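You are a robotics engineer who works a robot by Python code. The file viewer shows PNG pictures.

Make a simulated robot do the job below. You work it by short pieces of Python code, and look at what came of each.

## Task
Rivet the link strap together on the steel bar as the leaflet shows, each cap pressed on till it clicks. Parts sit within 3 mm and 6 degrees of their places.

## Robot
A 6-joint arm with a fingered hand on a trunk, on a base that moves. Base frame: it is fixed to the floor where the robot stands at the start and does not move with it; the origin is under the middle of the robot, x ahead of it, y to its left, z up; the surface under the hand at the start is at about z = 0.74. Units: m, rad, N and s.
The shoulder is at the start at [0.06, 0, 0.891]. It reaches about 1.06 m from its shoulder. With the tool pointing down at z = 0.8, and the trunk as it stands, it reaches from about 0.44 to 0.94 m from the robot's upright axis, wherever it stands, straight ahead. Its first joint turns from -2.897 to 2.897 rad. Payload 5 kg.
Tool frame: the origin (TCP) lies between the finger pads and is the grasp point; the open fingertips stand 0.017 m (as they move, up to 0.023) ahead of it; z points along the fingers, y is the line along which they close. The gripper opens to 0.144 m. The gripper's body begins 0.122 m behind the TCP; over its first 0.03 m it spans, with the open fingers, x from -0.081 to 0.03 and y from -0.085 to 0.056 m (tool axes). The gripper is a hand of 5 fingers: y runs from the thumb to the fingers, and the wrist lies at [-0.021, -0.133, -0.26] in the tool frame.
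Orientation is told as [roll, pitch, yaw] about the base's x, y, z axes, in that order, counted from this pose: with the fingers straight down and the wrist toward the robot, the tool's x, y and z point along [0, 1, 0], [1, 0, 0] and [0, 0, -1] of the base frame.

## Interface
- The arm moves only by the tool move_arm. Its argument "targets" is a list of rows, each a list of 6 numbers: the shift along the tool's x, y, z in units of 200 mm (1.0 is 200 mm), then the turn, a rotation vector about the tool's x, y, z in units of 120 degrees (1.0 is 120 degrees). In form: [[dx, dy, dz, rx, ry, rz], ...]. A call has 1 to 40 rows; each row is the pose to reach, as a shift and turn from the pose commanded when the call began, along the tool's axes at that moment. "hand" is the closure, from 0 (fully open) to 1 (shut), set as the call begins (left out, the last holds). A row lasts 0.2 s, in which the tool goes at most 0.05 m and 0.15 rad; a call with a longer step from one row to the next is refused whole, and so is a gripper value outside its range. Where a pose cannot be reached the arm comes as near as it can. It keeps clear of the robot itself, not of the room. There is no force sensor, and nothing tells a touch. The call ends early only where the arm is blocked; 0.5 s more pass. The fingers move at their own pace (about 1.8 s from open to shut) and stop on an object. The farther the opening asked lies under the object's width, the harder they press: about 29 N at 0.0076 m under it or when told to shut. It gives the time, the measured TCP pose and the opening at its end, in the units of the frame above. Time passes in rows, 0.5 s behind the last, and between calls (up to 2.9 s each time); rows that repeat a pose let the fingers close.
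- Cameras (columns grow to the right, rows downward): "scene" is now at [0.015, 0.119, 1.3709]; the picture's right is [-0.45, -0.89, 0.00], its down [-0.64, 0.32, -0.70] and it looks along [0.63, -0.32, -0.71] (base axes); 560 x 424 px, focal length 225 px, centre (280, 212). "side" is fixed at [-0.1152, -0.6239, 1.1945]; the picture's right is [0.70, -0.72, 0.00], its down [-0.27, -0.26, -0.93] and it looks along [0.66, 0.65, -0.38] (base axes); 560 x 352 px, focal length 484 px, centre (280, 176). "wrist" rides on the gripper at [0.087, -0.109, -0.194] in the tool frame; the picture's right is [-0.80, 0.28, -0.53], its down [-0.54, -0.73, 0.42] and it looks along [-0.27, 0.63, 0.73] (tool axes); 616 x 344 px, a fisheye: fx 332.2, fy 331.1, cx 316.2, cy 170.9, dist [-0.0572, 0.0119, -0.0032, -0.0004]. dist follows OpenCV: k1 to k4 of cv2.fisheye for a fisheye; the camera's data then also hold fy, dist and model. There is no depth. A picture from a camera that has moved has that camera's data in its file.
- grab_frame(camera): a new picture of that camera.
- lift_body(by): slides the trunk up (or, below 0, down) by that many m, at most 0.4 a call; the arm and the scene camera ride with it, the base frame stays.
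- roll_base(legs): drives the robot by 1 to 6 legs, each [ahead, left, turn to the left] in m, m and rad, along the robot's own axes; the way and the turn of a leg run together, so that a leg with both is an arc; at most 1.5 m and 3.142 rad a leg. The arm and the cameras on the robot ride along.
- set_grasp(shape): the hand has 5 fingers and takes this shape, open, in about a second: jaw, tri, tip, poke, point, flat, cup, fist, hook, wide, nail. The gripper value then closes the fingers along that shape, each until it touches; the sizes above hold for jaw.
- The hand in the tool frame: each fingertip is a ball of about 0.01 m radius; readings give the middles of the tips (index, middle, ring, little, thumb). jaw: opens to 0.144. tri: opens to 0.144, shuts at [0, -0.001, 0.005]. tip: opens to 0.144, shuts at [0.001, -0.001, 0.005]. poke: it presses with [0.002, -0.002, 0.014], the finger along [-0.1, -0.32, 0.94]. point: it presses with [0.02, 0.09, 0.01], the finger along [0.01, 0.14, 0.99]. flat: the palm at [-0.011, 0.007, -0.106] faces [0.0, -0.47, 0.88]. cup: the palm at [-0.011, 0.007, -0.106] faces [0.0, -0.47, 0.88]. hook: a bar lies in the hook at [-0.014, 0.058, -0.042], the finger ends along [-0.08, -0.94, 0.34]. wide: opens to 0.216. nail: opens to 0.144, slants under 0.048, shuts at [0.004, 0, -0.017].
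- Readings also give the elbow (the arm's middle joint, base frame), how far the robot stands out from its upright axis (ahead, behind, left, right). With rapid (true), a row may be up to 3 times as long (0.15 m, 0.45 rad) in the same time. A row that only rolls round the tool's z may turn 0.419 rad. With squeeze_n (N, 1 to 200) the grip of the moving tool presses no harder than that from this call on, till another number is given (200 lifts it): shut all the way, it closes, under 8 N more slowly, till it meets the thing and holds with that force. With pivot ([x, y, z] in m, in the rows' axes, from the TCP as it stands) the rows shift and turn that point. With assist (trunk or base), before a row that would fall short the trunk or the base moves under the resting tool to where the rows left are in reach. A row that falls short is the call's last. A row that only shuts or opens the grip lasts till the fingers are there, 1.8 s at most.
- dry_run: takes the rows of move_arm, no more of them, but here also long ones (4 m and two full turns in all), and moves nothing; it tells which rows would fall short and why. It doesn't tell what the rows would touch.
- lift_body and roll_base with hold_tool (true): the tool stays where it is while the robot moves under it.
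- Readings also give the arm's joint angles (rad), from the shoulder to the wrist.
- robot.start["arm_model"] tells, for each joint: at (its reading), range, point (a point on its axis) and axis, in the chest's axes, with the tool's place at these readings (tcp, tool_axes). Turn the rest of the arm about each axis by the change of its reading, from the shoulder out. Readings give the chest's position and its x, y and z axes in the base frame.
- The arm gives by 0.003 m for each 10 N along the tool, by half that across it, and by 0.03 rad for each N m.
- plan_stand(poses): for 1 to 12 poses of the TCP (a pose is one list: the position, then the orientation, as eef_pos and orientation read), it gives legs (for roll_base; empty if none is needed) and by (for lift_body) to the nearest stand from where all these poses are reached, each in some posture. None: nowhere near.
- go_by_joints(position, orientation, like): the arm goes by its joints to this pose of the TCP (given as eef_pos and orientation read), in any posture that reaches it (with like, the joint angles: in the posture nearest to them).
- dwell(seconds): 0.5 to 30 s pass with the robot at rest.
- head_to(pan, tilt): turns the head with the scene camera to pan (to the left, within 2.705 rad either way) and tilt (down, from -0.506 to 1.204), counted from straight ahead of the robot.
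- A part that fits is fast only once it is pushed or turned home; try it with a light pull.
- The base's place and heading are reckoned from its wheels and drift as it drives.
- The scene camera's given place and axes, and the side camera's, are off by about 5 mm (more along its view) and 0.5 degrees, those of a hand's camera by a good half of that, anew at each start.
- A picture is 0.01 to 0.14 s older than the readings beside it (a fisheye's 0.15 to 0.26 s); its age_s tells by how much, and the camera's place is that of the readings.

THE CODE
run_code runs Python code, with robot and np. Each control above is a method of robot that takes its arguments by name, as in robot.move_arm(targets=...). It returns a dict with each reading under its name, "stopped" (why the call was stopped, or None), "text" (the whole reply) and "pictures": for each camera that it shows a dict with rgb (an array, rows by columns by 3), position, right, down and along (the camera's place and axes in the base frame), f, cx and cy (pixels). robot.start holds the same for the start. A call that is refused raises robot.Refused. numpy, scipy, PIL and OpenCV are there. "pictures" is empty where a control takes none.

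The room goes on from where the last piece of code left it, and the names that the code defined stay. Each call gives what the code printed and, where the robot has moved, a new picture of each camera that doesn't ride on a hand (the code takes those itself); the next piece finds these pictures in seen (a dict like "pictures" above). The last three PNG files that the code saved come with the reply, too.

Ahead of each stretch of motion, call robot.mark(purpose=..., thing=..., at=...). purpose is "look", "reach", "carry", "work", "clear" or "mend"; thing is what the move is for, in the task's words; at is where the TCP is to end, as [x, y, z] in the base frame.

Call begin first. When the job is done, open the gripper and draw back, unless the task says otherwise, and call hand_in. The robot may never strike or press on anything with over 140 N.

Request:
begin()

```text
The code runs in /workdir/runs/start0.
t: 0.0
eef_pos: [0.5357, 0.0523, 1.0545]
orientation: [0.0, 0.001, 0.001]
width: 0.1438
shape: jaw
fingertips: [[0.0093, 0.0807, 0.0055], [-0.0165, 0.0821, 0.0068], [-0.039, 0.0835, 0.0001], [-0.0607, 0.0801, -0.0263], [0.0003, -0.0832, 0.0033]]
joint angles: [-0.091, -0.286, 0.0, 1.773, -0.389, 1.187, -0.22]
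elbow: [-0.0032, -0.0028, 1.2405]
trunk travel left (down, up): [-0.3, 0.29]
robot x, y, heading: [0.001, 0.0018, 0.003]
stands out: [0.643, 0.319, 0.319, 0.319]
chest position: [-0.0008, 0.0006, 0.8904]
chest axes: [[1.0, 0.0, -0.0004], [0.0, 1.0, -0.0005], [0.0004, 0.0005, 1.0]]
head pan, tilt: [-0.466, 0.794]
at 0 s; pictures: scene, side
```

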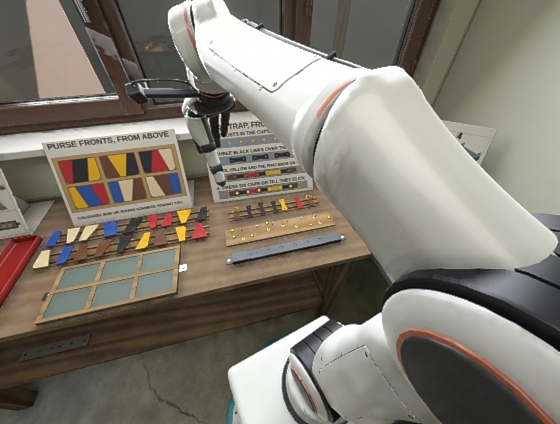

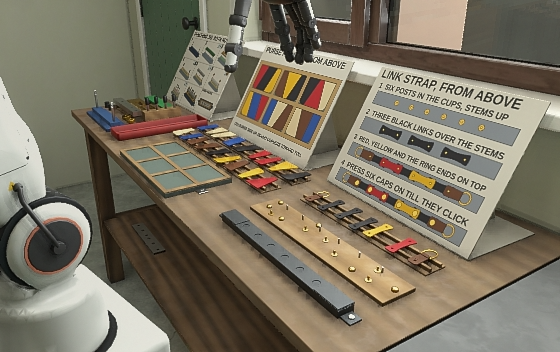

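```python
from PIL import Image
import cv2
print(robot.start.keys())
print(robot.start['arm_model'])
P=robot.start['pictures']
for k,v in P.items():
    print(k,{a:b for a,b in v.items() if a!='rgb'})
def save(rgb,name,box=None,s=3):
    im=Image.fromarray(rgb)
    if box: im=im.crop(box)
    im=im.resize((int(im.width*s),int(im.height*s)),Image.LANCZOS)
    im.save(name)
save(P['side']['rgb'],'a.png',(320,55,560,265),5)
save(P['side']['rgb'],'b.png',(200,170,470,340),5)
w=robot.grab_frame(camera='wrist')
print(w.keys())
print({a:b for a,b in w['pictures']['wrist'].items() if a!='rgb'})
save(w['pictures']['wrist']['rgb'],'c.png',None,2)
```

```text
dict_keys(['stopped', 'text', 't', 'eef_pos', 'orientation', 'width', 'shape', 'fingertips', 'joint angles', 'elbow', 'trunk travel left (down, up)', 'robot x, y, heading', 'stands out', 'chest position', 'chest axes', 'head pan, tilt', 'pictures', 'arm_model'])
{'at': [-0.09023, -0.28606, 0.0, 1.77378, -0.38903, 1.18682, -0.21939], 'range': [[-2.86234, 2.86234], [-1.46608, 2.05949], [0.0, 0.0], [0.03491, 2.56563], [-2.86234, 2.86234], [-2.86234, 2.86234], [-3.00197, 3.00197]], 'point': [[0.0597, -0.0003, -0.1714], [0.0597, -0.0004, 0.0003], [0.0298, -0.0032, 0.1021], [-0.0025, -0.0062, 0.3506], [0.1246, 0.0053, 0.4006], [0.4014, 0.0303, 0.4239], [0.4436, 0.0304, 0.368]], 'axis': [[0.0004, 0.0005, -1.0], [-0.0901, 0.9959, 0.0004], [0.0, 0.0, 0.0], [-0.0901, 0.9959, 0.0004], [0.9925, 0.0898, 0.0835], [0.4515, 0.8455, -0.2851], [0.6022, 0.0008, -0.7984]], 'slides': [False, False, False, False, False, False, False], 'tcp': [0.5349, 0.0519, 0.1638], 'tool_axes': [[-0.0001, 1.0, 0.0009], [1.0, 0.0001, 0.0004], [0.0004, 0.0009, -1.0]]}
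scene {'position': array([0.015 , 0.119 , 1.3709]), 'right': array([-4.490e-01, -8.936e-01,  6.000e-04]), 'down': array([-0.6375,  0.3198, -0.7009]), 'along': array([ 0.6261, -0.3151, -0.7132]), 'f': 224.6, 'cx': 280.0, 'cy': 212.0, 'age_s': 0.028}
wrist {'position': array([0.426 , 0.1395, 1.2475]), 'right': array([ 0.2855, -0.7959,  0.5338]), 'down': array([-0.7249, -0.5437, -0.4228]), 'along': array([ 0.6268, -0.2663, -0.7322]), 'f': 332.2, 'cx': 316.2, 'cy': 170.9, 'fy': 331.1, 'dist': array([-0.0572,  0.0119, -0.0032, -0.0004]), 'model': 'fisheye', 'age_s': 0.226}
side {'position': array([-0.1152, -0.6239,  1.1945]), 'right': array([ 0.6968, -0.7173,  0.    ]), 'down': array([-0.27  , -0.2623, -0.9264]), 'along': array([ 0.6645,  0.6455, -0.3764]), 'f': 483.6, 'cx': 280.0, 'cy': 176.0, 'age_s': 0.043}
dict_keys(['stopped', 'text', 'taken', 'pictures'])
{'position': array([0.426 , 0.1395, 1.2475]), 'right': array([ 0.2855, -0.7959,  0.5338]), 'down': array([-0.7249, -0.5437, -0.4228]), 'along': array([ 0.6268, -0.2663, -0.7322]), 'f': 332.2, 'cx': 316.2, 'cy': 170.9, 'fy': 331.1, 'dist': array([-0.0572,  0.0119, -0.0032, -0.0004]), 'model': 'fisheye', 'age_s': 0.226}
at 0 s; pictures: a.png, b.png, c.png
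```

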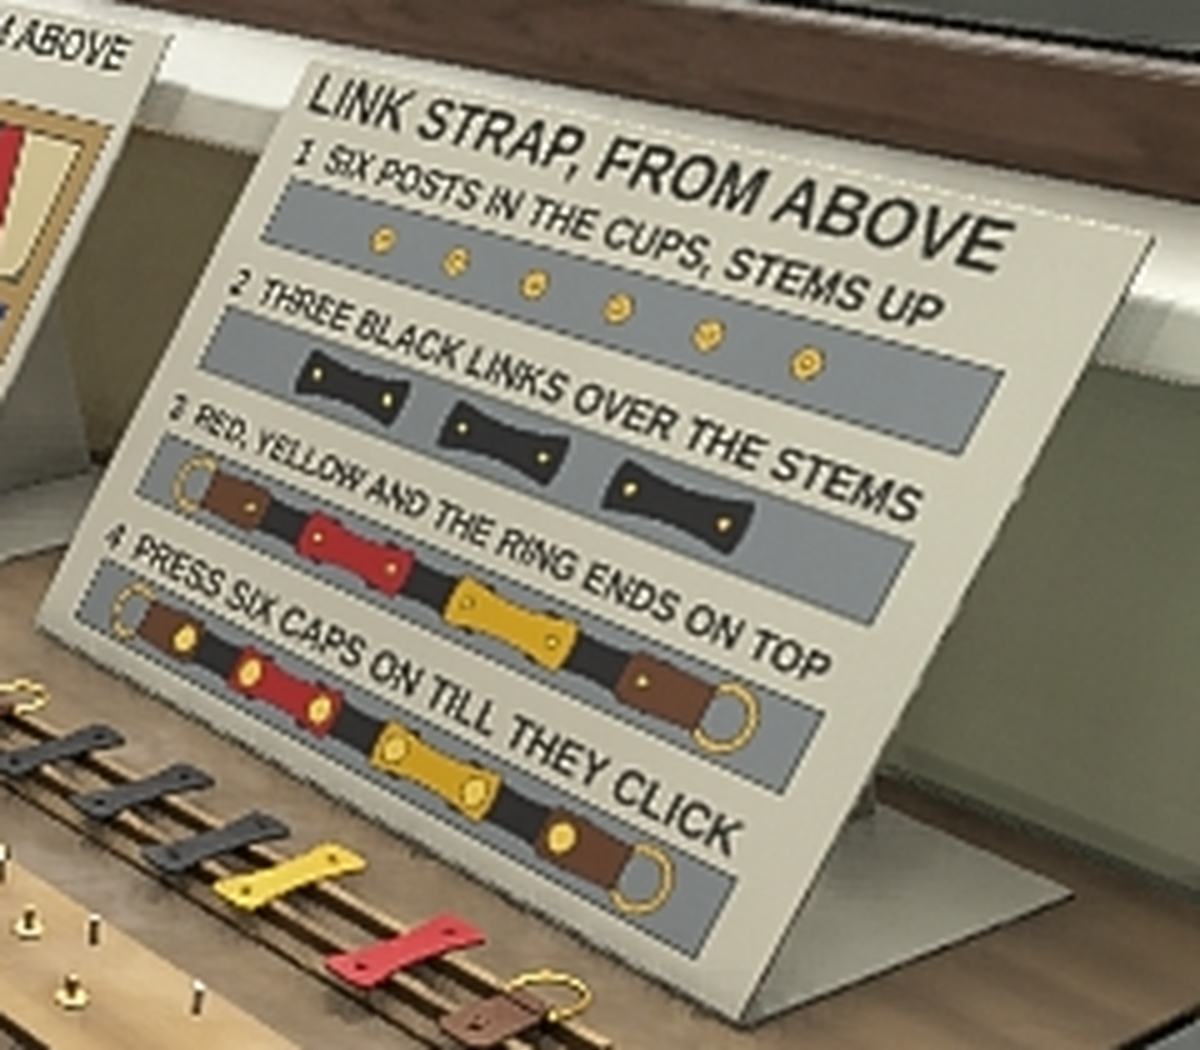

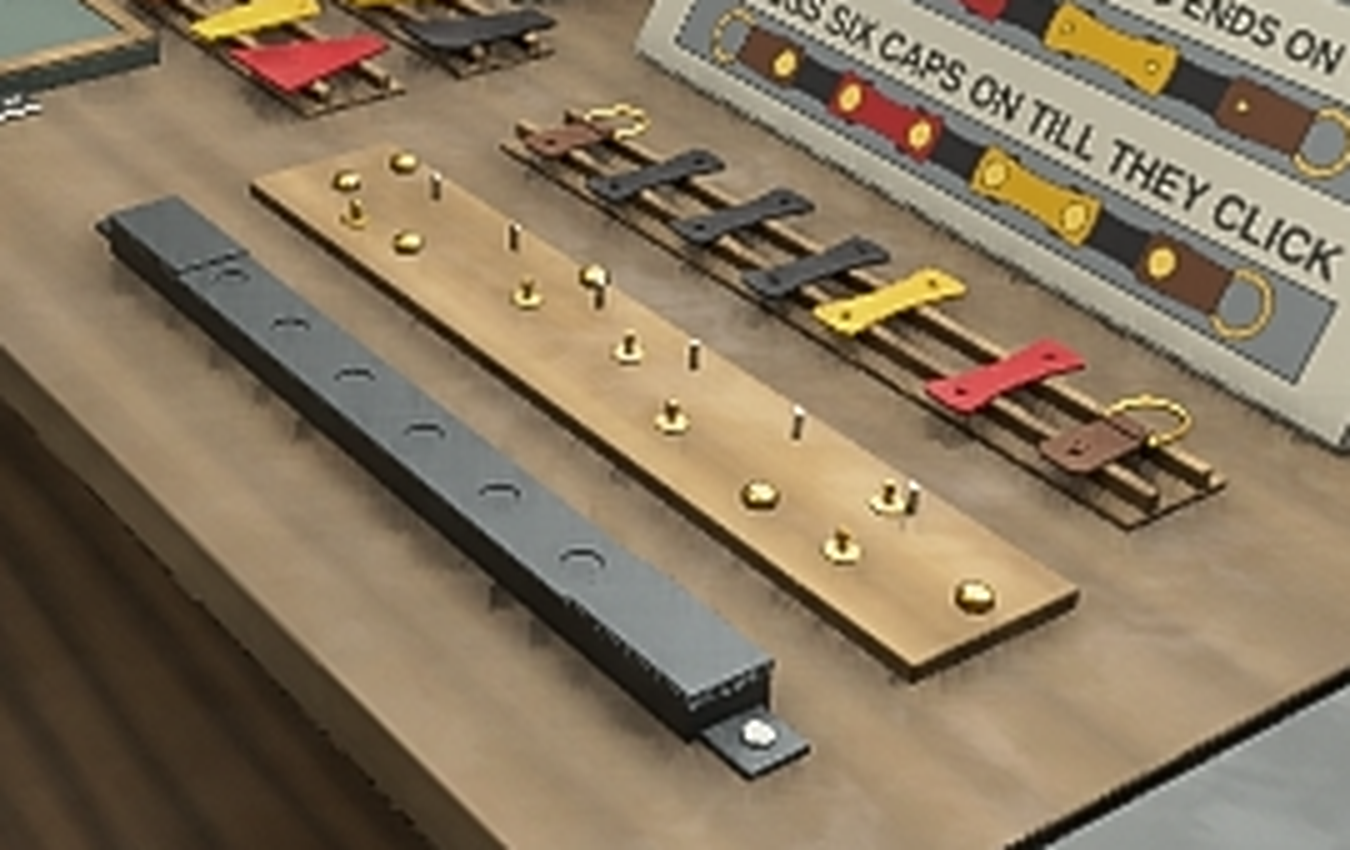

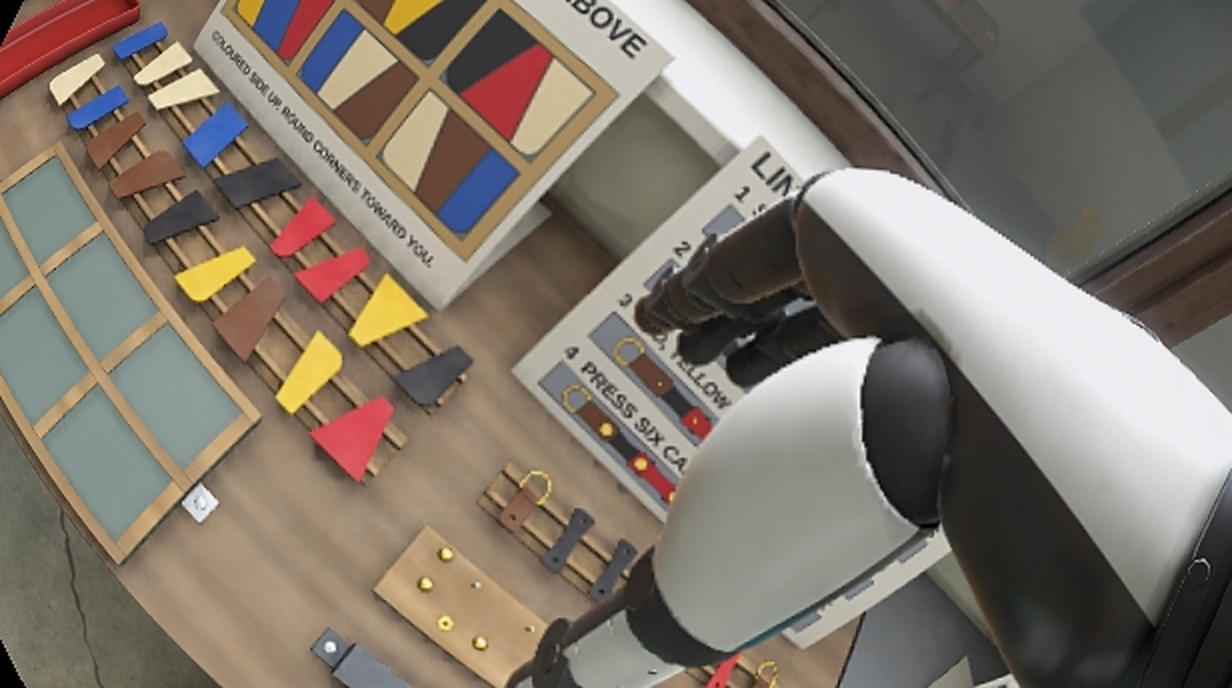

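```python
from scipy.spatial.transform import Rotation as Rot
def camR(c): 
    R=np.array([c['right'],c['down'],c['along']],float)
    u,s,vt=np.linalg.svd(R); return u@vt
def proj(c,X):
    X=np.asarray(X,float); sh=X.shape[:-1]
    p=(X.reshape(-1,3)-c['position'])@camR(c).T
    if c.get('model')=='fisheye':
        r=np.hypot(p[:,0],p[:,1]); th=np.arctan2(r,p[:,2]); k=c['dist']
        td=th*(1+k[0]*th**2+k[1]*th**4+k[2]*th**6+k[3]*th**8)
        s=td/np.maximum(r,1e-12)
        uv=np.stack([c['f']*p[:,0]*s+c['cx'],c['fy']*p[:,1]*s+c['cy']],1)
    else:
        uv=np.stack([c['f']*p[:,0]/p[:,2]+c['cx'],c['f']*p[:,1]/p[:,2]+c['cy']],1)
    return uv.reshape(sh+(2,))
def ray(c,uv):
    u,v=uv
    if c.get('model')=='fisheye':
        x=(u-c['cx'])/c['f']; y=(v-c['cy'])/c['fy']; td=np.hypot(x,y); th=td; k=c['dist']
        for i in range(20):
            th=td/(1+k[0]*th**2+k[1]*th**4+k[2]*th**6+k[3]*th**8)
        d=np.array([x/td*np.sin(th),y/td*np.sin(th),np.cos(th)])
    else:
        d=np.array([(u-c['cx'])/c['f'],(v-c['cy'])/c['f'],1.]); d/=np.linalg.norm(d)
    return camR(c).T@d
def hit(c,uv,z):
    d=ray(c,uv); return c['position']+d*(z-c['position'][2])/d[2]
def tri(obs):
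    A=np.zeros((3,3)); b=np.zeros(3)
    for c,uv in obs:
        d=ray(c,uv); M=np.eye(3)-np.outer(d,d); A+=M; b+=M@c['position']
    X=np.linalg.solve(A,b)
    return X,[np.round(proj(c,X)-uv,2) for c,uv in obs]
def top(c,z,xr,yr,res=0.0005,grid=0.02,name=None,marks=()):
    # picture: up = +x, right = -y
    xs=np.arange(xr[1],xr[0],-res); ys=np.arange(yr[1],yr[0],-res)
    Y,X=np.meshgrid(ys,xs)
    uv=proj(c,np.stack([X,Y,np.full_like(X,z)],-1)).astype(np.float32)
    im=cv2.remap(c['rgb'],uv[...,0]-0.5*PO,uv[...,1]-0.5*PO,cv2.INTER_CUBIC)
    im=np.ascontiguousarray(im)
    if grid:
        for x in np.arange(np.ceil(xr[0]/grid)*grid,xr[1],grid):
            r=int(round((xr[1]-x)/res)); cv2.line(im,(0,r),(8,r),(0,255,255),1); cv2.putText(im,'%.3f'%x,(10,r+4),0,0.4,(0,255,255),1)
        for y in np.arange(np.ceil(yr[0]/grid)*grid,yr[1],grid):
            q=int(round((yr[1]-y)/res)); cv2.line(im,(q,0),(q,8),(0,255,255),1); cv2.putText(im,'%.2f'%y,(q-18,20),0,0.35,(0,255,255),1)
    for m in marks:
        cv2.drawMarker(im,(int(round((yr[1]-m[1])/res)),int(round((xr[1]-m[0])/res))),(255,0,255),cv2.MARKER_CROSS,9,1)
    if name: Image.fromarray(im).save(name)
    return im
PO=0
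W0=w['pictures']['wrist']
top(P['side'],0.75,(0.40,0.75),(-0.40,0.15),0.0004,name='a.png')
top(P['scene'],0.75,(0.40,0.75),(-0.40,0.15),0.0004,name='b.png')
top(W0,0.75,(0.40,0.75),(-0.40,0.15),0.0004,name='c.png')
```

```text
at 0 s; pictures: a.png, b.png, c.png
```

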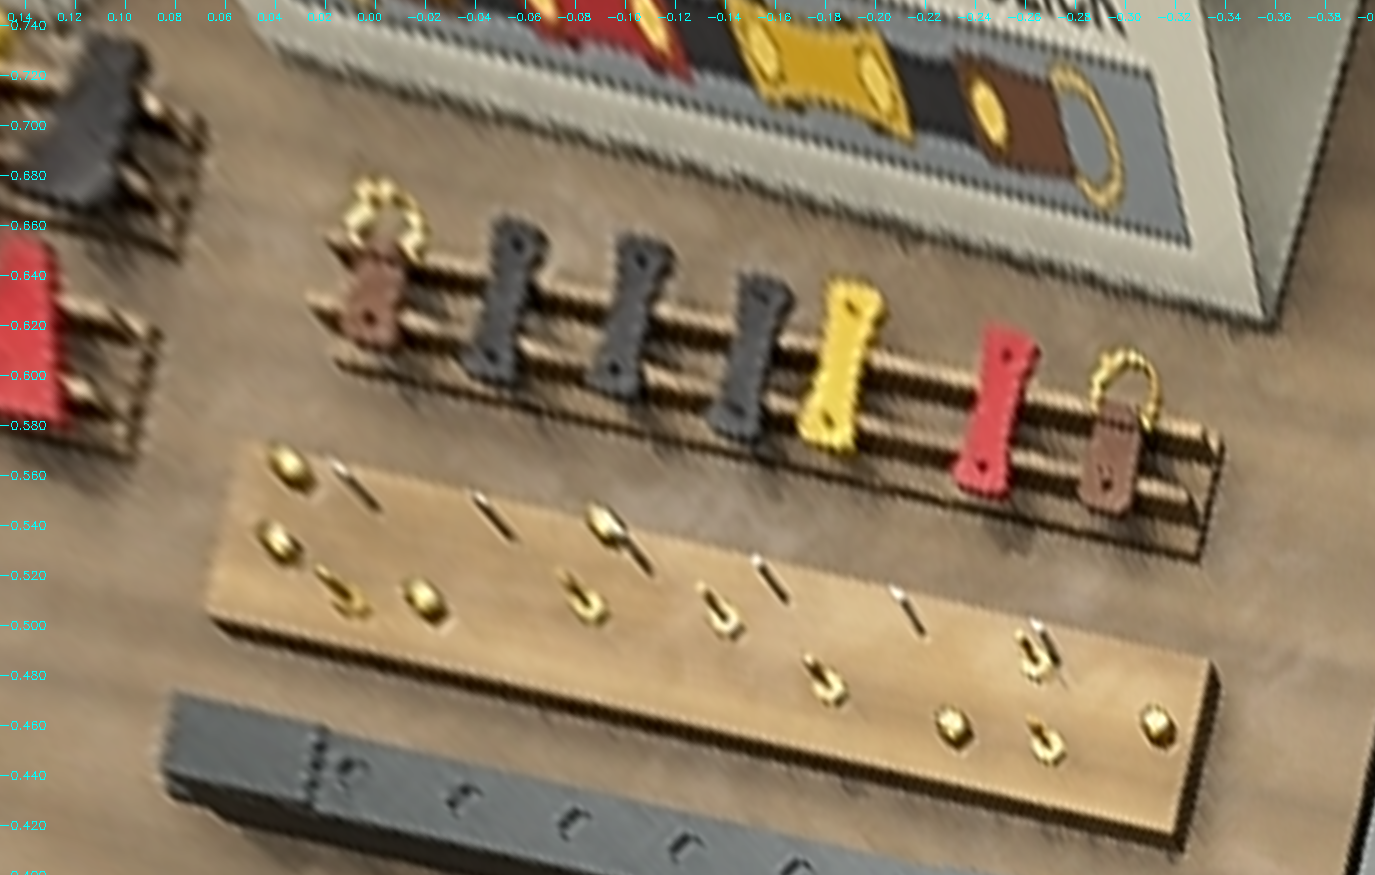

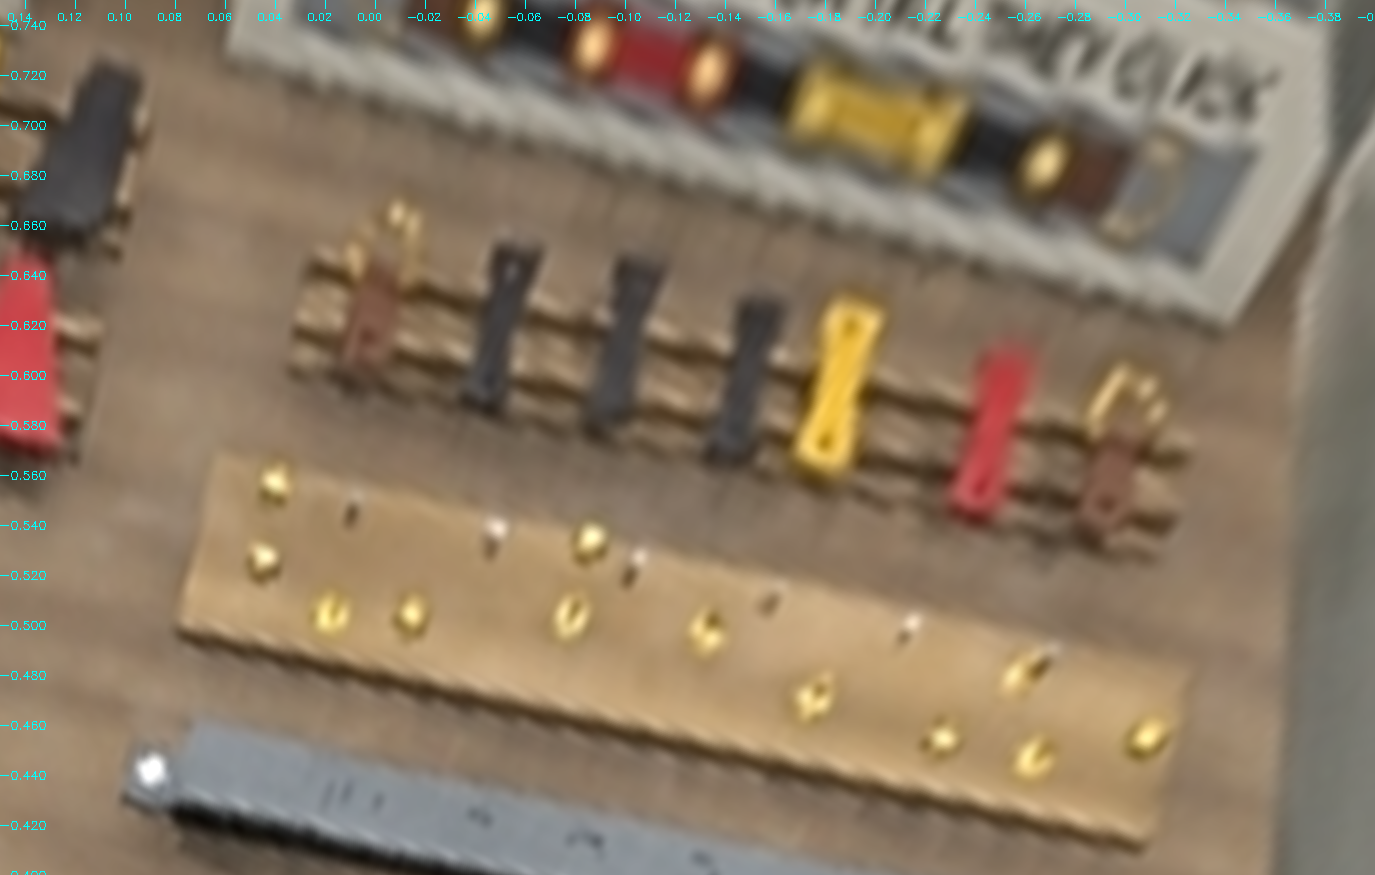

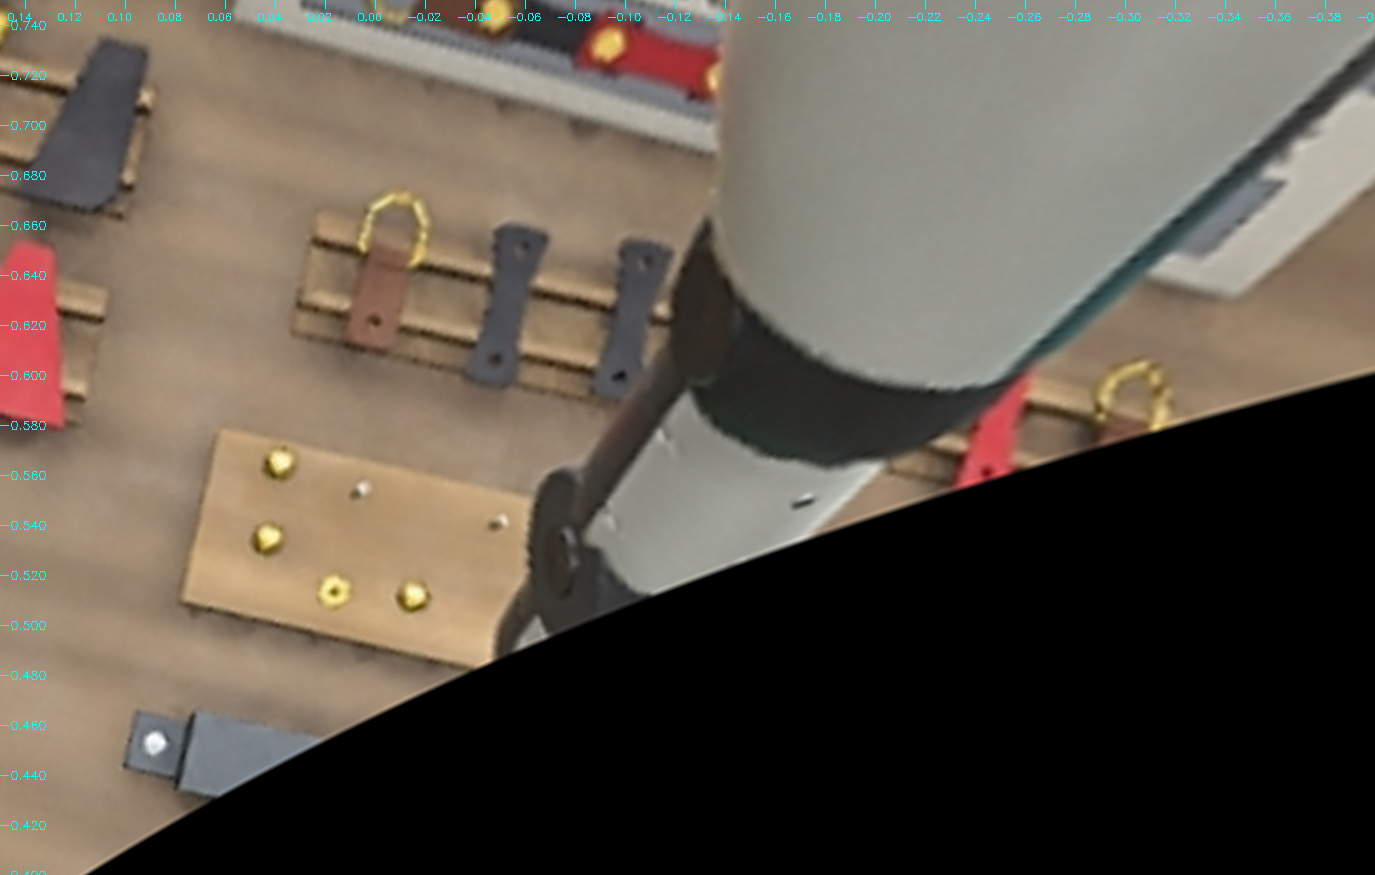

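```python
from scipy.optimize import least_squares
AM=robot.start['arm_model']
q0=np.array(AM['at']); PT=np.array(AM['point']); AX=np.array(AM['axis']); RNG=np.array(AM['range'])
T0p=np.array(AM['tcp']); T0R=np.array(AM['tool_axes']).T
u,s,vt=np.linalg.svd(T0R); T0R=u@vt
RB=np.array([[0,1,0],[1,0,0],[0,0,-1.]]).T
def o2R(o): return Rot.from_euler('xyz',o).as_matrix()@RB
def R2o(R): return Rot.from_matrix(R@RB.T).as_euler('xyz')
J=[0,1,3,4,5,6]
def fk(q,pts=False):
    R=np.eye(3); t=np.zeros(3); out=[]
    for j in range(7):
        out.append(R@PT[j]+t)
        if j==2: continue
        a=AX[j]/np.linalg.norm(AX[j])
        Rj=Rot.from_rotvec(a*(q[j]-q0[j])).as_matrix(); tj=PT[j]-Rj@PT[j]
        t=R@tj+t; R=R@Rj
    if pts: return out
    return R@T0p+t,R@T0R
def ik(p,R,qi):
    def f(x):
        q=np.zeros(7); q[J]=x; a,b=fk(q)
        return np.r_[a-p,0.2*Rot.from_matrix(b@R.T).as_rotvec()]
    r=least_squares(f,np.clip(qi[J],RNG[J,0]+1e-4,RNG[J,1]-1e-4),bounds=(RNG[J,0],RNG[J,1]))
    q=np.zeros(7); q[J]=r.x; return q,np.linalg.norm(r.fun)
def test(base,poses,zc=0.8904):
    bx,by,bh=base; Rb=Rot.from_euler('z',bh).as_matrix()
    for nm,p,yaw in poses:
        q=q0.copy()
        pl=Rb.T@(np.array(p)-[bx,by,zc])
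        for s in np.linspace(0.1,1,10):
            q,e=ik(T0p+(pl-T0p)*s,o2R([0,0,(np.radians(yaw)-bh)*s]),q)
        print(nm,yaw,np.round(q[J],2),round(e,4),np.round(fk(q,True)[3],2))
poses=[('cupL',(0.43,0.0,0.76),-12),('cupR',(0.385,-0.22,0.76),-12),('capR',(0.458,-0.31,0.75),-12),('capL',(0.565,0.04,0.75),-12),
('rackL',(0.63,0,0.75),78),('rackR',(0.565,-0.295,0.75),78),('rackL',(0.63,0,0.75),-102),('rackR',(0.565,-0.295,0.75),-102)]
for base in [(0,0,0),(-0.15,0,0),(-0.18,-0.05,-0.2)]:
    print(base); test(base,poses)
print(robot.plan_stand(poses=[list(p)+[0,0,np.radians(y)] for n,p,y in poses[:6]]))
top(P['side'],0.76,(0.28,0.52),(-0.40,0.15),0.0004,name='a.png')
top(P['scene'],0.76,(0.28,0.52),(-0.40,0.15),0.0004,name='b.png')
save(P['scene']['rgb'],'c.png',None,2.5)
```

```text
(0, 0, 0)
cupL -12 [-0.03 -0.39  2.57 -0.48  0.5   0.39] 0.0159 [-0.04 -0.    0.34]
cupR -12 [ 0.84 -0.29  2.52  0.67  0.59 -1.43] 0.0 [0.02 0.05 0.35]
capR -12 [ 0.85  0.06  2.2   0.72  0.57 -1.49] 0.0 [ 0.1  -0.05  0.35]
capL -12 [-0.13 -0.01  2.28 -0.78  0.37  0.84] 0.0 [0.09 0.   0.35]
rackL 78 [ 0.23  0.5   1.59  0.32  1.39 -2.32] 0.0 [ 0.26 -0.05  0.29]
rackR 78 [ 0.71  0.72  1.24 -0.04  1.86 -2.79] 0.0 [ 0.26 -0.17  0.24]
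rackL -102 [-0.23  0.54  1.54 -1.1   1.69  1.7 ] 0.0 [0.27 0.05 0.28]
rackR -102 [ 0.3   0.39  1.76 -1.1   1.25  1.53] 0.0 [ 0.22 -0.05  0.31]
(-0.15, 0, 0)
cupL -12 [-0.02  0.    2.24 -0.57  0.35  0.56] 0.0 [0.1  0.   0.35]
cupR -12 [ 0.56  0.04  2.19  0.53  0.41 -0.99] 0.0 [ 0.11 -0.03  0.35]
capR -12 [ 0.63  0.33  1.84  0.49  0.5  -1.05] 0.0 [ 0.18 -0.09  0.32]
capL -12 [-0.09  0.36  1.81 -0.6   0.45  0.58] 0.0 [0.22 0.01 0.32]
rackL 78 [ 0.19  0.98  0.79  0.15  1.67 -2.18] 0.0 [ 0.37 -0.06  0.16]
rackR 78 [ 0.59  1.3   0.21 -0.2   2.26 -2.67] 0.0111 [ 0.35 -0.2   0.06]
rackL -102 [-0.18  1.06  0.65 -1.3   2.08  1.26] 0.0 [0.38 0.06 0.14]
rackR -102 [ 0.24  0.8   1.11 -1.13  1.53  1.31] 0.0 [ 0.33 -0.07  0.22]
(-0.18, -0.05, -0.2)
cupL -12 [-0.36  0.1   2.13 -0.76  0.43  0.8 ] 0.0 [0.13 0.03 0.35]
cupR -12 [ 0.19  0.04  2.19  0.3   0.33 -0.59] 0.0 [ 0.11 -0.01  0.35]
capR -12 [ 0.3   0.32  1.87  0.38  0.43 -0.8 ] 0.0 [ 0.2  -0.04  0.32]
capL -12 [-0.4   0.46  1.66 -0.68  0.55  0.68] 0.0 [0.24 0.07 0.3 ]
rackL 78 [-0.1   1.13  0.53  0.12  1.72 -2.06] 0.0 [0.39 0.03 0.12]
rackR 78 [ 0.3   1.3   0.21 -0.14  2.2  -2.55] 0.0081 [ 0.4  -0.1   0.06]
rackL -102 [-0.46  1.31  0.21 -1.46  2.33  1.07] 0.0142 [0.38 0.15 0.06]
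rackR -102 [-0.06  0.87  0.99 -1.16  1.66  1.3 ] 0.0 [0.35 0.02 0.2 ]
{'stopped': None, 'text': 'legs: [[-0.075, -0.075, 0.0]]\nby: 0.1', 'legs': [[-0.075, -0.075, 0.0]], 'by': 0.1, 'pictures': {}}
at 0 s; pictures: scene, side, a.png, b.png, c.png
```

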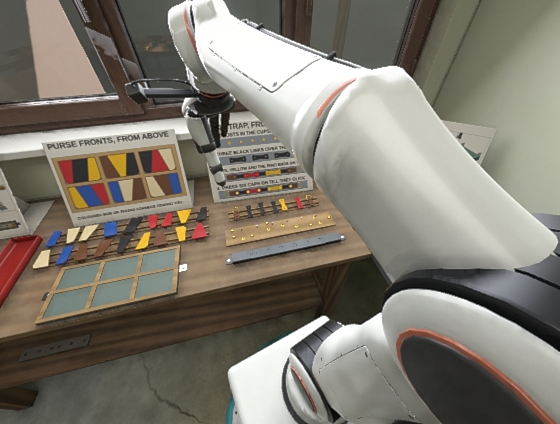

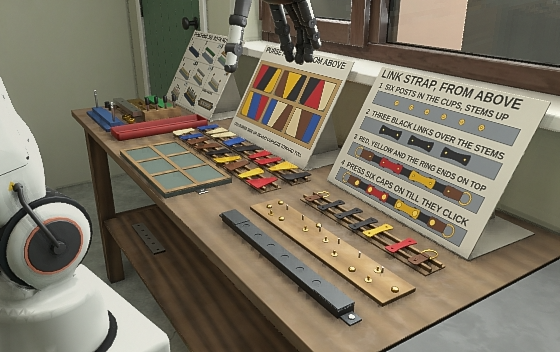

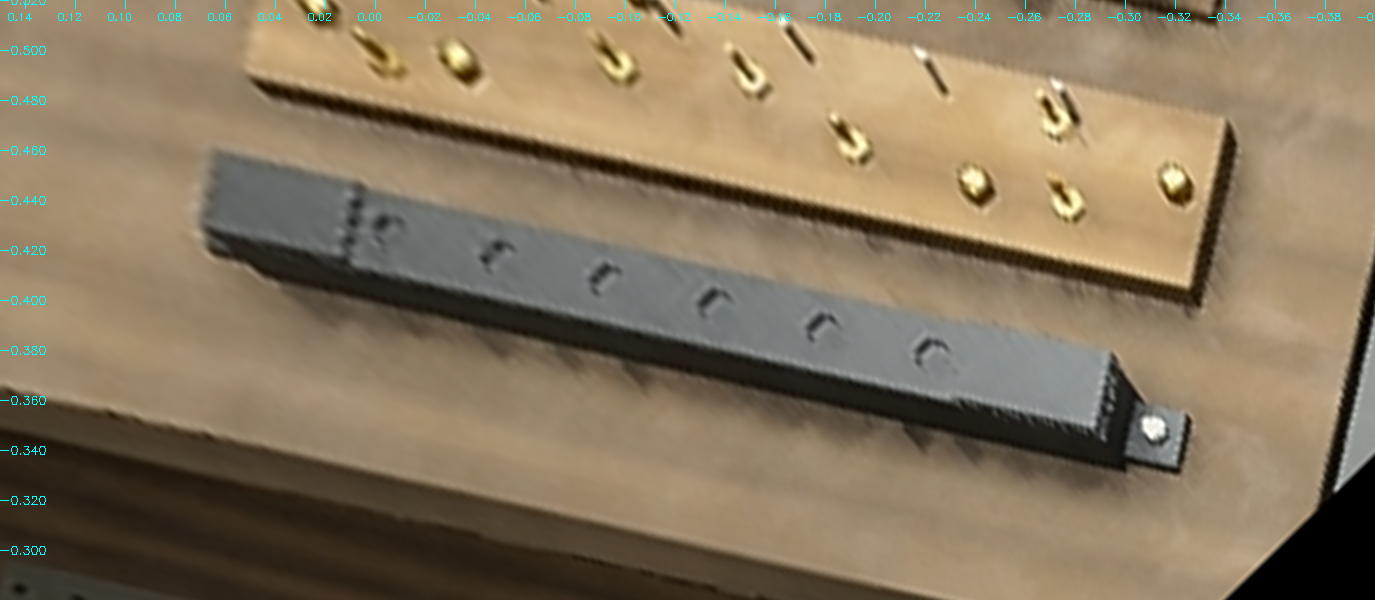

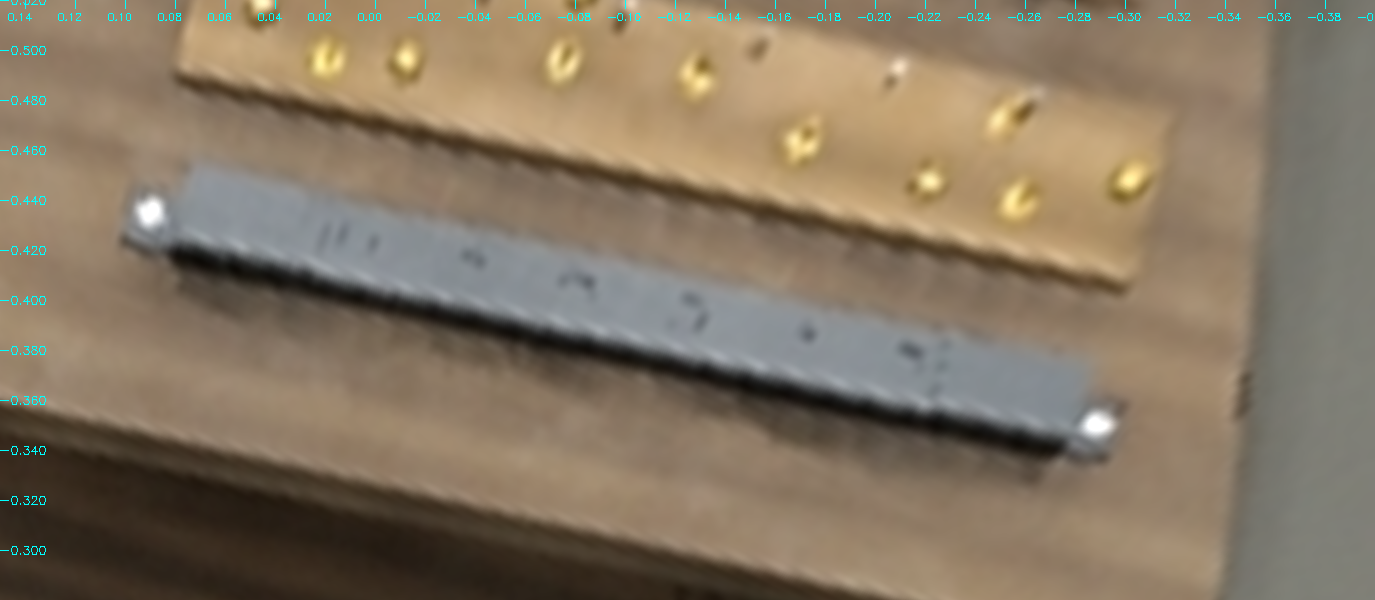

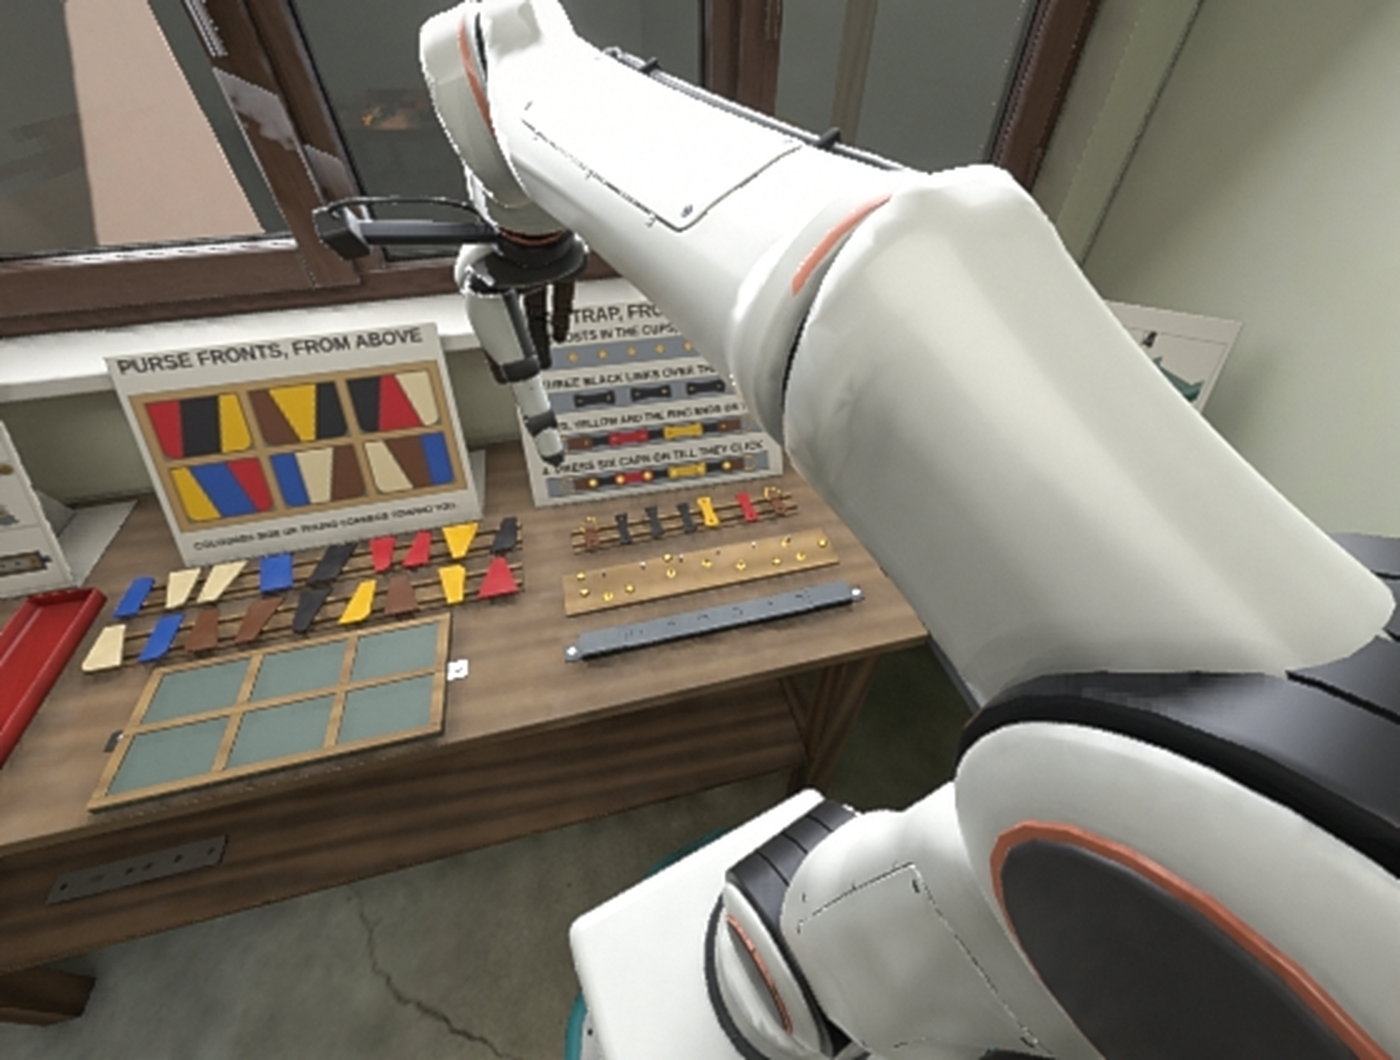

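```python
def jac(q):
    p,R=fk(q); Jm=[]
    for j in J:
        q2=q.copy(); q2[j]+=1e-5; p2,R2=fk(q2)
        Jm.append(np.r_[(p2-p)/1e-5,0.3*Rot.from_matrix(R2@R.T).as_rotvec()/1e-5])
    return np.array(Jm).T
def test(base,poses,zc=0.8904):
    bx,by,bh=base; Rb=Rot.from_euler('z',bh).as_matrix()
    for nm,p,yaw in poses:
        q=q0.copy()
        pl=Rb.T@(np.array(p)-[bx,by,zc])
        for s in np.linspace(0.2,1,5):
            q,e=ik(T0p+(pl-T0p)*s,o2R([0,0,(np.radians(yaw)-bh)*s]),q)
        print('  ',nm,yaw,np.round(q[J],2),round(e,4),round(np.linalg.svd(jac(q))[1][-1],3))
for base,dz in [((-0.075,-0.075,0),0.1),((-0.06,0,0),0.15),((-0.08,0,0),0.2),((-0.05,-0.05,0),0.2),((0,0,0),0.25)]:
    print(base,dz); test(base,poses,0.8904+dz)
```

```text
(-0.075, -0.075, 0) 0.1
   cupL -12 [-0.26  0.07  2.49 -1.68  0.32  1.91] 0.0 0.032
   cupR -12 [ 0.48  0.01  2.56  1.85  0.2  -2.17] 0.0 0.02
   capR -12 [ 0.59  0.28  2.23  1.43  0.26 -1.88] 0.0 0.027
   capL -12 [-0.27  0.39  2.06 -1.33  0.34  1.54] 0.0 0.036
   rackL 78 [ 0.09  0.8   1.37  0.43  1.22 -2.22] 0.0 0.096
   rackR 78 [ 0.55  0.89  1.21  0.14  1.6  -2.63] 0.0 0.087
   rackL -102 [-0.31  0.93  1.14 -1.09  1.75  1.73] 0.0 0.075
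   rackR -102 [ 0.14  0.68  1.58 -1.1   1.26  1.73] 0.0 0.102
(-0.06, 0, 0) 0.15
   cupL -12 [-0.02  0.17  2.57 -2.66  0.31  2.71] 0.0005 0.032
   cupR -12 [ 0.7   0.23  2.47  1.94  0.38 -2.56] 0.0 0.038
   capR -12 [ 0.75  0.47  2.12  1.54  0.37 -2.18] 0.0 0.037
   capL -12 [-0.11  0.45  2.15 -2.04  0.24  2.18] 0.0 0.025
   rackL 78 [ 0.21  0.87  1.39  0.43  1.23 -2.37] 0.0 0.097
   rackR 78 [ 0.66  1.06  1.02  0.07  1.68 -2.73] 0.0 0.074
   rackL -102 [-0.21  0.9   1.32 -1.05  1.52  1.84] 0.0 0.088
   rackR -102 [ 0.27  0.77  1.58 -1.13  1.11  1.76] 0.0 0.098
(-0.08, 0, 0) 0.2
   cupL -12 [-0.03  0.38  2.49 -2.86  0.44  2.85] 0.0006 0.05
   cupR -12 [ 0.67  0.42  2.41  2.24  0.44 -2.88] 0.0 0.048
   capR -12 [ 0.72  0.61  2.05  1.81  0.37 -2.44] 0.0 0.037
   capL -12 [-0.1   0.61  2.07 -2.33  0.28  2.45] 0.0 0.03
   rackL 78 [ 0.21  1.01  1.27  0.45  1.2  -2.37] 0.0 0.089
   rackR 78 [ 0.64  1.21  0.88  0.09  1.67 -2.71] 0.0 0.063
   rackL -102 [-0.2   1.04  1.2  -1.05  1.49  1.85] 0.0 0.081
   rackR -102 [ 0.26  0.9   1.48 -1.14  1.09  1.81] 0.0 0.094
(-0.05, -0.05, 0) 0.2
   cupL -12 [-0.2   0.35  2.56 -2.67  0.51  2.79] 0.0 0.052
   cupR -12 [ 0.6   0.34  2.55  2.39  0.49 -3.  ] 0.0034 0.052
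   capR -12 [ 0.68  0.53  2.23  2.1   0.4  -2.72] 0.0 0.042
   capL -12 [-0.23  0.57  2.14 -2.23  0.35  2.43] 0.0 0.037
   rackL 78 [ 0.14  0.91  1.45  0.56  1.08 -2.37] 0.0 0.096
   rackR 78 [ 0.61  1.03  1.22  0.2   1.47 -2.71] 0.0 0.088
   rackL -102 [-0.29  1.    1.29 -1.02  1.5   1.94] 0.0 0.086
   rackR -102 [ 0.19  0.82  1.65 -1.15  1.06  1.93] 0.0 0.099
(0, 0, 0) 0.25
   cupL -12 [-0.07  0.5   2.57 -2.86  0.58  2.85] 0.0243 0.063
   cupR -12 [ 0.86  0.52  2.48  2.09  0.59 -3.  ] 0.0145 0.059
   capR -12 [ 0.85  0.67  2.19  2.03  0.52 -2.88] 0.0 0.054
   capL -12 [-0.13  0.64  2.27 -2.78  0.51  2.83] 0.0 0.058
   rackL 78 [ 0.23  0.93  1.58  0.62  1.03 -2.55] 0.0 0.098
   rackR 78 [ 0.71  1.11  1.23  0.18  1.45 -2.82] 0.0 0.087
   rackL -102 [-0.23  0.96  1.53 -1.02  1.26  2.11] 0.0 0.099
   rackR -102 [ 0.3   0.86  1.75 -1.27  0.9   2.09] 0.0 0.09
at 0 s; pictures: none, as the robot has not moved
```

```python
poses2=poses+[('cupLhi',(0.43,0.0,0.82),-12),('cupMid',(0.41,-0.1,0.76),-12),('midL',(0.53,0,0.80),33),('midL',(0.53,0,0.80),-57),('midR',(0.48,-0.25,0.80),33),('midR',(0.48,-0.25,0.80),-57)]
for base,dz in [((-0.10,0,0),0),((-0.10,-0.06,0),0),((-0.11,-0.06,0),-0.06)]:
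    print(base,dz); test(base,poses2,0.8904+dz)
```

```text
(-0.1, 0, 0) 0
   cupL -12 [-0.02 -0.13  2.38 -0.58  0.34  0.58] 0.0 0.037
   cupR -12 [ 0.63 -0.07  2.31  0.61  0.44 -1.14] 0.0 0.048
   capR -12 [ 0.69  0.24  1.98  0.59  0.51 -1.2 ] 0.0 0.058
   capL -12 [-0.1   0.24  1.98 -0.66  0.41  0.68] 0.0 0.048
   rackL 78 [ 0.2   0.79  1.13  0.23  1.53 -2.23] 0.0 0.083
   rackR 78 [ 0.62  1.04  0.68 -0.12  2.08 -2.7 ] 0.0 0.046
   rackL -102 [-0.2   0.83  1.05 -1.19  1.88  1.48] 0.0 0.068
   rackR -102 [ 0.26  0.65  1.36 -1.11  1.42  1.41] 0.0 0.091
   cupLhi -12 [-0.02 -0.23  2.31 -0.45  0.53  0.34] 0.0 0.054
   cupMid -12 [ 0.29 -0.15  2.4   0.11  0.29 -0.31] 0.0 0.031
   midL 33 [ 0.19  0.19  1.91  0.51  0.8  -1.46] 0.0 0.089
   midL -57 [-0.21  0.22  1.87 -1.06  1.11  1.32] 0.0 0.111
   midR 33 [ 0.68  0.35  1.69  0.41  1.19 -1.96] 0.0 0.113
   midR -57 [ 0.33  0.12  1.98 -0.88  0.71  0.97] 0.0 0.079
(-0.1, -0.06, 0) 0
   cupL -12 [-0.2  -0.12  2.36 -0.82  0.43  0.9 ] 0.0 0.047
   cupR -12 [ 0.48 -0.16  2.4   0.47  0.36 -0.85] 0.0 0.038
   capR -12 [ 0.59  0.15  2.09  0.57  0.42 -1.06] 0.0 0.048
   capL -12 [-0.22  0.26  1.95 -0.8   0.48  0.86] 0.0 0.056
   rackL 78 [ 0.11  0.76  1.18  0.27  1.45 -2.14] 0.0 0.087
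   rackR 78 [ 0.55  0.88  0.97  0.    1.88 -2.61] 0.0 0.07
   rackL -102 [-0.28  0.89  0.96 -1.22  1.99  1.47] 0.0 0.06
   rackR -102 [ 0.16  0.61  1.42 -1.11  1.47  1.47] 0.0 0.094
   cupLhi -12 [-0.2  -0.21  2.29 -0.66  0.6   0.63] 0.0 0.062
   cupMid -12 [ 0.1  -0.19  2.43 -0.33  0.3   0.25] 0.0 0.032
   midL 33 [ 0.06  0.17  1.93  0.49  0.71 -1.3 ] 0.0 0.08
   midL -57 [-0.32  0.26  1.82 -1.08  1.21  1.37] 0.0 0.112
   midR 33 [ 0.59  0.25  1.82  0.46  1.1  -1.88] 0.0 0.114
   midR -57 [ 0.2   0.08  2.03 -0.95  0.79  1.1 ] 0.0 0.087
(-0.11, -0.06, 0) -0.06
   cupL -12 [-0.19 -0.18  2.26 -0.65  0.59  0.62] 0.0 0.062
   cupR -12 [ 0.47 -0.23  2.3   0.22  0.54 -0.67] 0.0 0.054
   capR -12 [ 0.58  0.09  2.    0.33  0.56 -0.87] 0.0 0.064
   capL -12 [-0.22  0.21  1.85 -0.67  0.62  0.64] 0.0 0.072
   rackL 78 [ 0.11  0.75  1.05  0.19  1.59 -2.1 ] 0.0 0.078
   rackR 78 [ 0.55  0.89  0.8  -0.08  2.05 -2.61] 0.0 0.057
   rackL -102 [-0.28  0.91  0.78 -1.35  2.19  1.26] 0.0 0.045
   rackR -102 [ 0.16  0.59  1.31 -1.14  1.6   1.33] 0.0 0.088
   cupLhi -12 [-0.19 -0.24  2.16 -0.6   0.76  0.45] 0.0 0.076
   cupMid -12 [ 0.1  -0.26  2.33 -0.29  0.5   0.1 ] 0.0 0.05
   midL 33 [ 0.06  0.13  1.82  0.34  0.85 -1.2 ] 0.0 0.094
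   midL -57 [-0.32  0.23  1.7  -1.07  1.34  1.21] 0.0 0.11
   midR 33 [ 0.58  0.22  1.71  0.36  1.22 -1.8 ] 0.0 0.115
   midR -57 [ 0.2   0.05  1.92 -0.89  0.93  0.92] 0.0 0.1
at 0 s; pictures: none, as the robot has not moved
```

```python
LOG=[]
def rd(r):
    global S
    S=r; LOG.append({k:v for k,v in r.items() if k!='pictures'})
    return r
def show(r):
    print('t',r['t'],'pos',r['eef_pos'],'ori',r['orientation'],'w',r['width'],'stopped',r['stopped'])
robot.mark(purpose='reach',thing='posts (stand from which bar, board and rack are in reach)',at=[0.446,0.012,1.005])
r=rd(robot.roll_base(legs=[[-0.09,-0.04,0]])); print(r['text'])
r=rd(robot.lift_body(by=-0.05)); 
r=rd(robot.set_grasp(shape='nail')); print(r['text'])
WS=[]
def wr():
    c=robot.grab_frame(camera='wrist')['pictures']['wrist']
    c['S']={k:v for k,v in S.items() if k!='pictures'}
    WS.append(c); return c
c=wr(); save(c['rgb'],'a.png',None,2)
print({a:b for a,b in c.items() if a not in('rgb','S')})
```

```text
t: 1.4
eef_pos: [0.4462, 0.012, 1.0546]
orientation: [0.0, 0.001, 0.001]
width: 0.144
shape: jaw
fingertips: [[0.0093, 0.0807, 0.0055], [-0.0165, 0.0821, 0.0068], [-0.039, 0.0835, 0.0001], [-0.0607, 0.0801, -0.0263], [0.0003, -0.0832, 0.0033]]
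joint angles: [-0.091, -0.286, 0.0, 1.773, -0.389, 1.187, -0.218]
elbow: [-0.0888, -0.0467, 1.2423]
trunk travel left (down, up): [-0.3, 0.29]
robot x, y, heading: [-0.0897, -0.0409, 0.001]
stands out: [0.644, 0.319, 0.319, 0.319]
chest position: [-0.0879, -0.0385, 0.8904]
chest axes: [[1.0, -0.0008, -0.0003], [0.0008, 1.0, -0.0005], [0.0003, 0.0005, 1.0]]
head pan, tilt: [-0.466, 0.794]
t: 3.5
eef_pos: [0.4458, 0.0137, 1.0036]
orientation: [-0.002, 0.001, -0.001]
width: 0.1362
shape: nail
fingertips: [[0.0016, 0.0811, 0.0039], [-0.0127, -0.0046, -0.061], [-0.0353, -0.0099, -0.0749], [-0.0522, -0.012, -0.0803], [0.0003, -0.0832, 0.0033]]
joint angles: [-0.093, -0.286, 0.0, 1.775, -0.393, 1.187, -0.215]
elbow: [-0.0937, -0.0468, 1.1926]
trunk travel left (down, up): [-0.25, 0.34]
robot x, y, heading: [-0.0898, -0.041, 0.001]
stands out: [0.629, 0.319, 0.319, 0.319]
chest position: [-0.0905, -0.0391, 0.8412]
chest axes: [[1.0, -0.0009, -0.0003], [0.0009, 1.0, -0.0005], [0.0003, 0.0005, 1.0]]
head pan, tilt: [-0.466, 0.794]
{'position': array([0.3358, 0.1   , 1.1971]), 'right': array([ 0.282 , -0.7961,  0.5354]), 'down': array([-0.7267, -0.5416, -0.4227]), 'along': array([ 0.6265, -0.2699, -0.7313]), 'f': 332.2, 'cx': 316.2, 'cy': 170.9, 'fy': 331.1, 'dist': array([-0.0572,  0.0119, -0.0032, -0.0004]), 'model': 'fisheye', 'age_s': 0.212}
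at 4 s; pictures: scene, side, a.png
```

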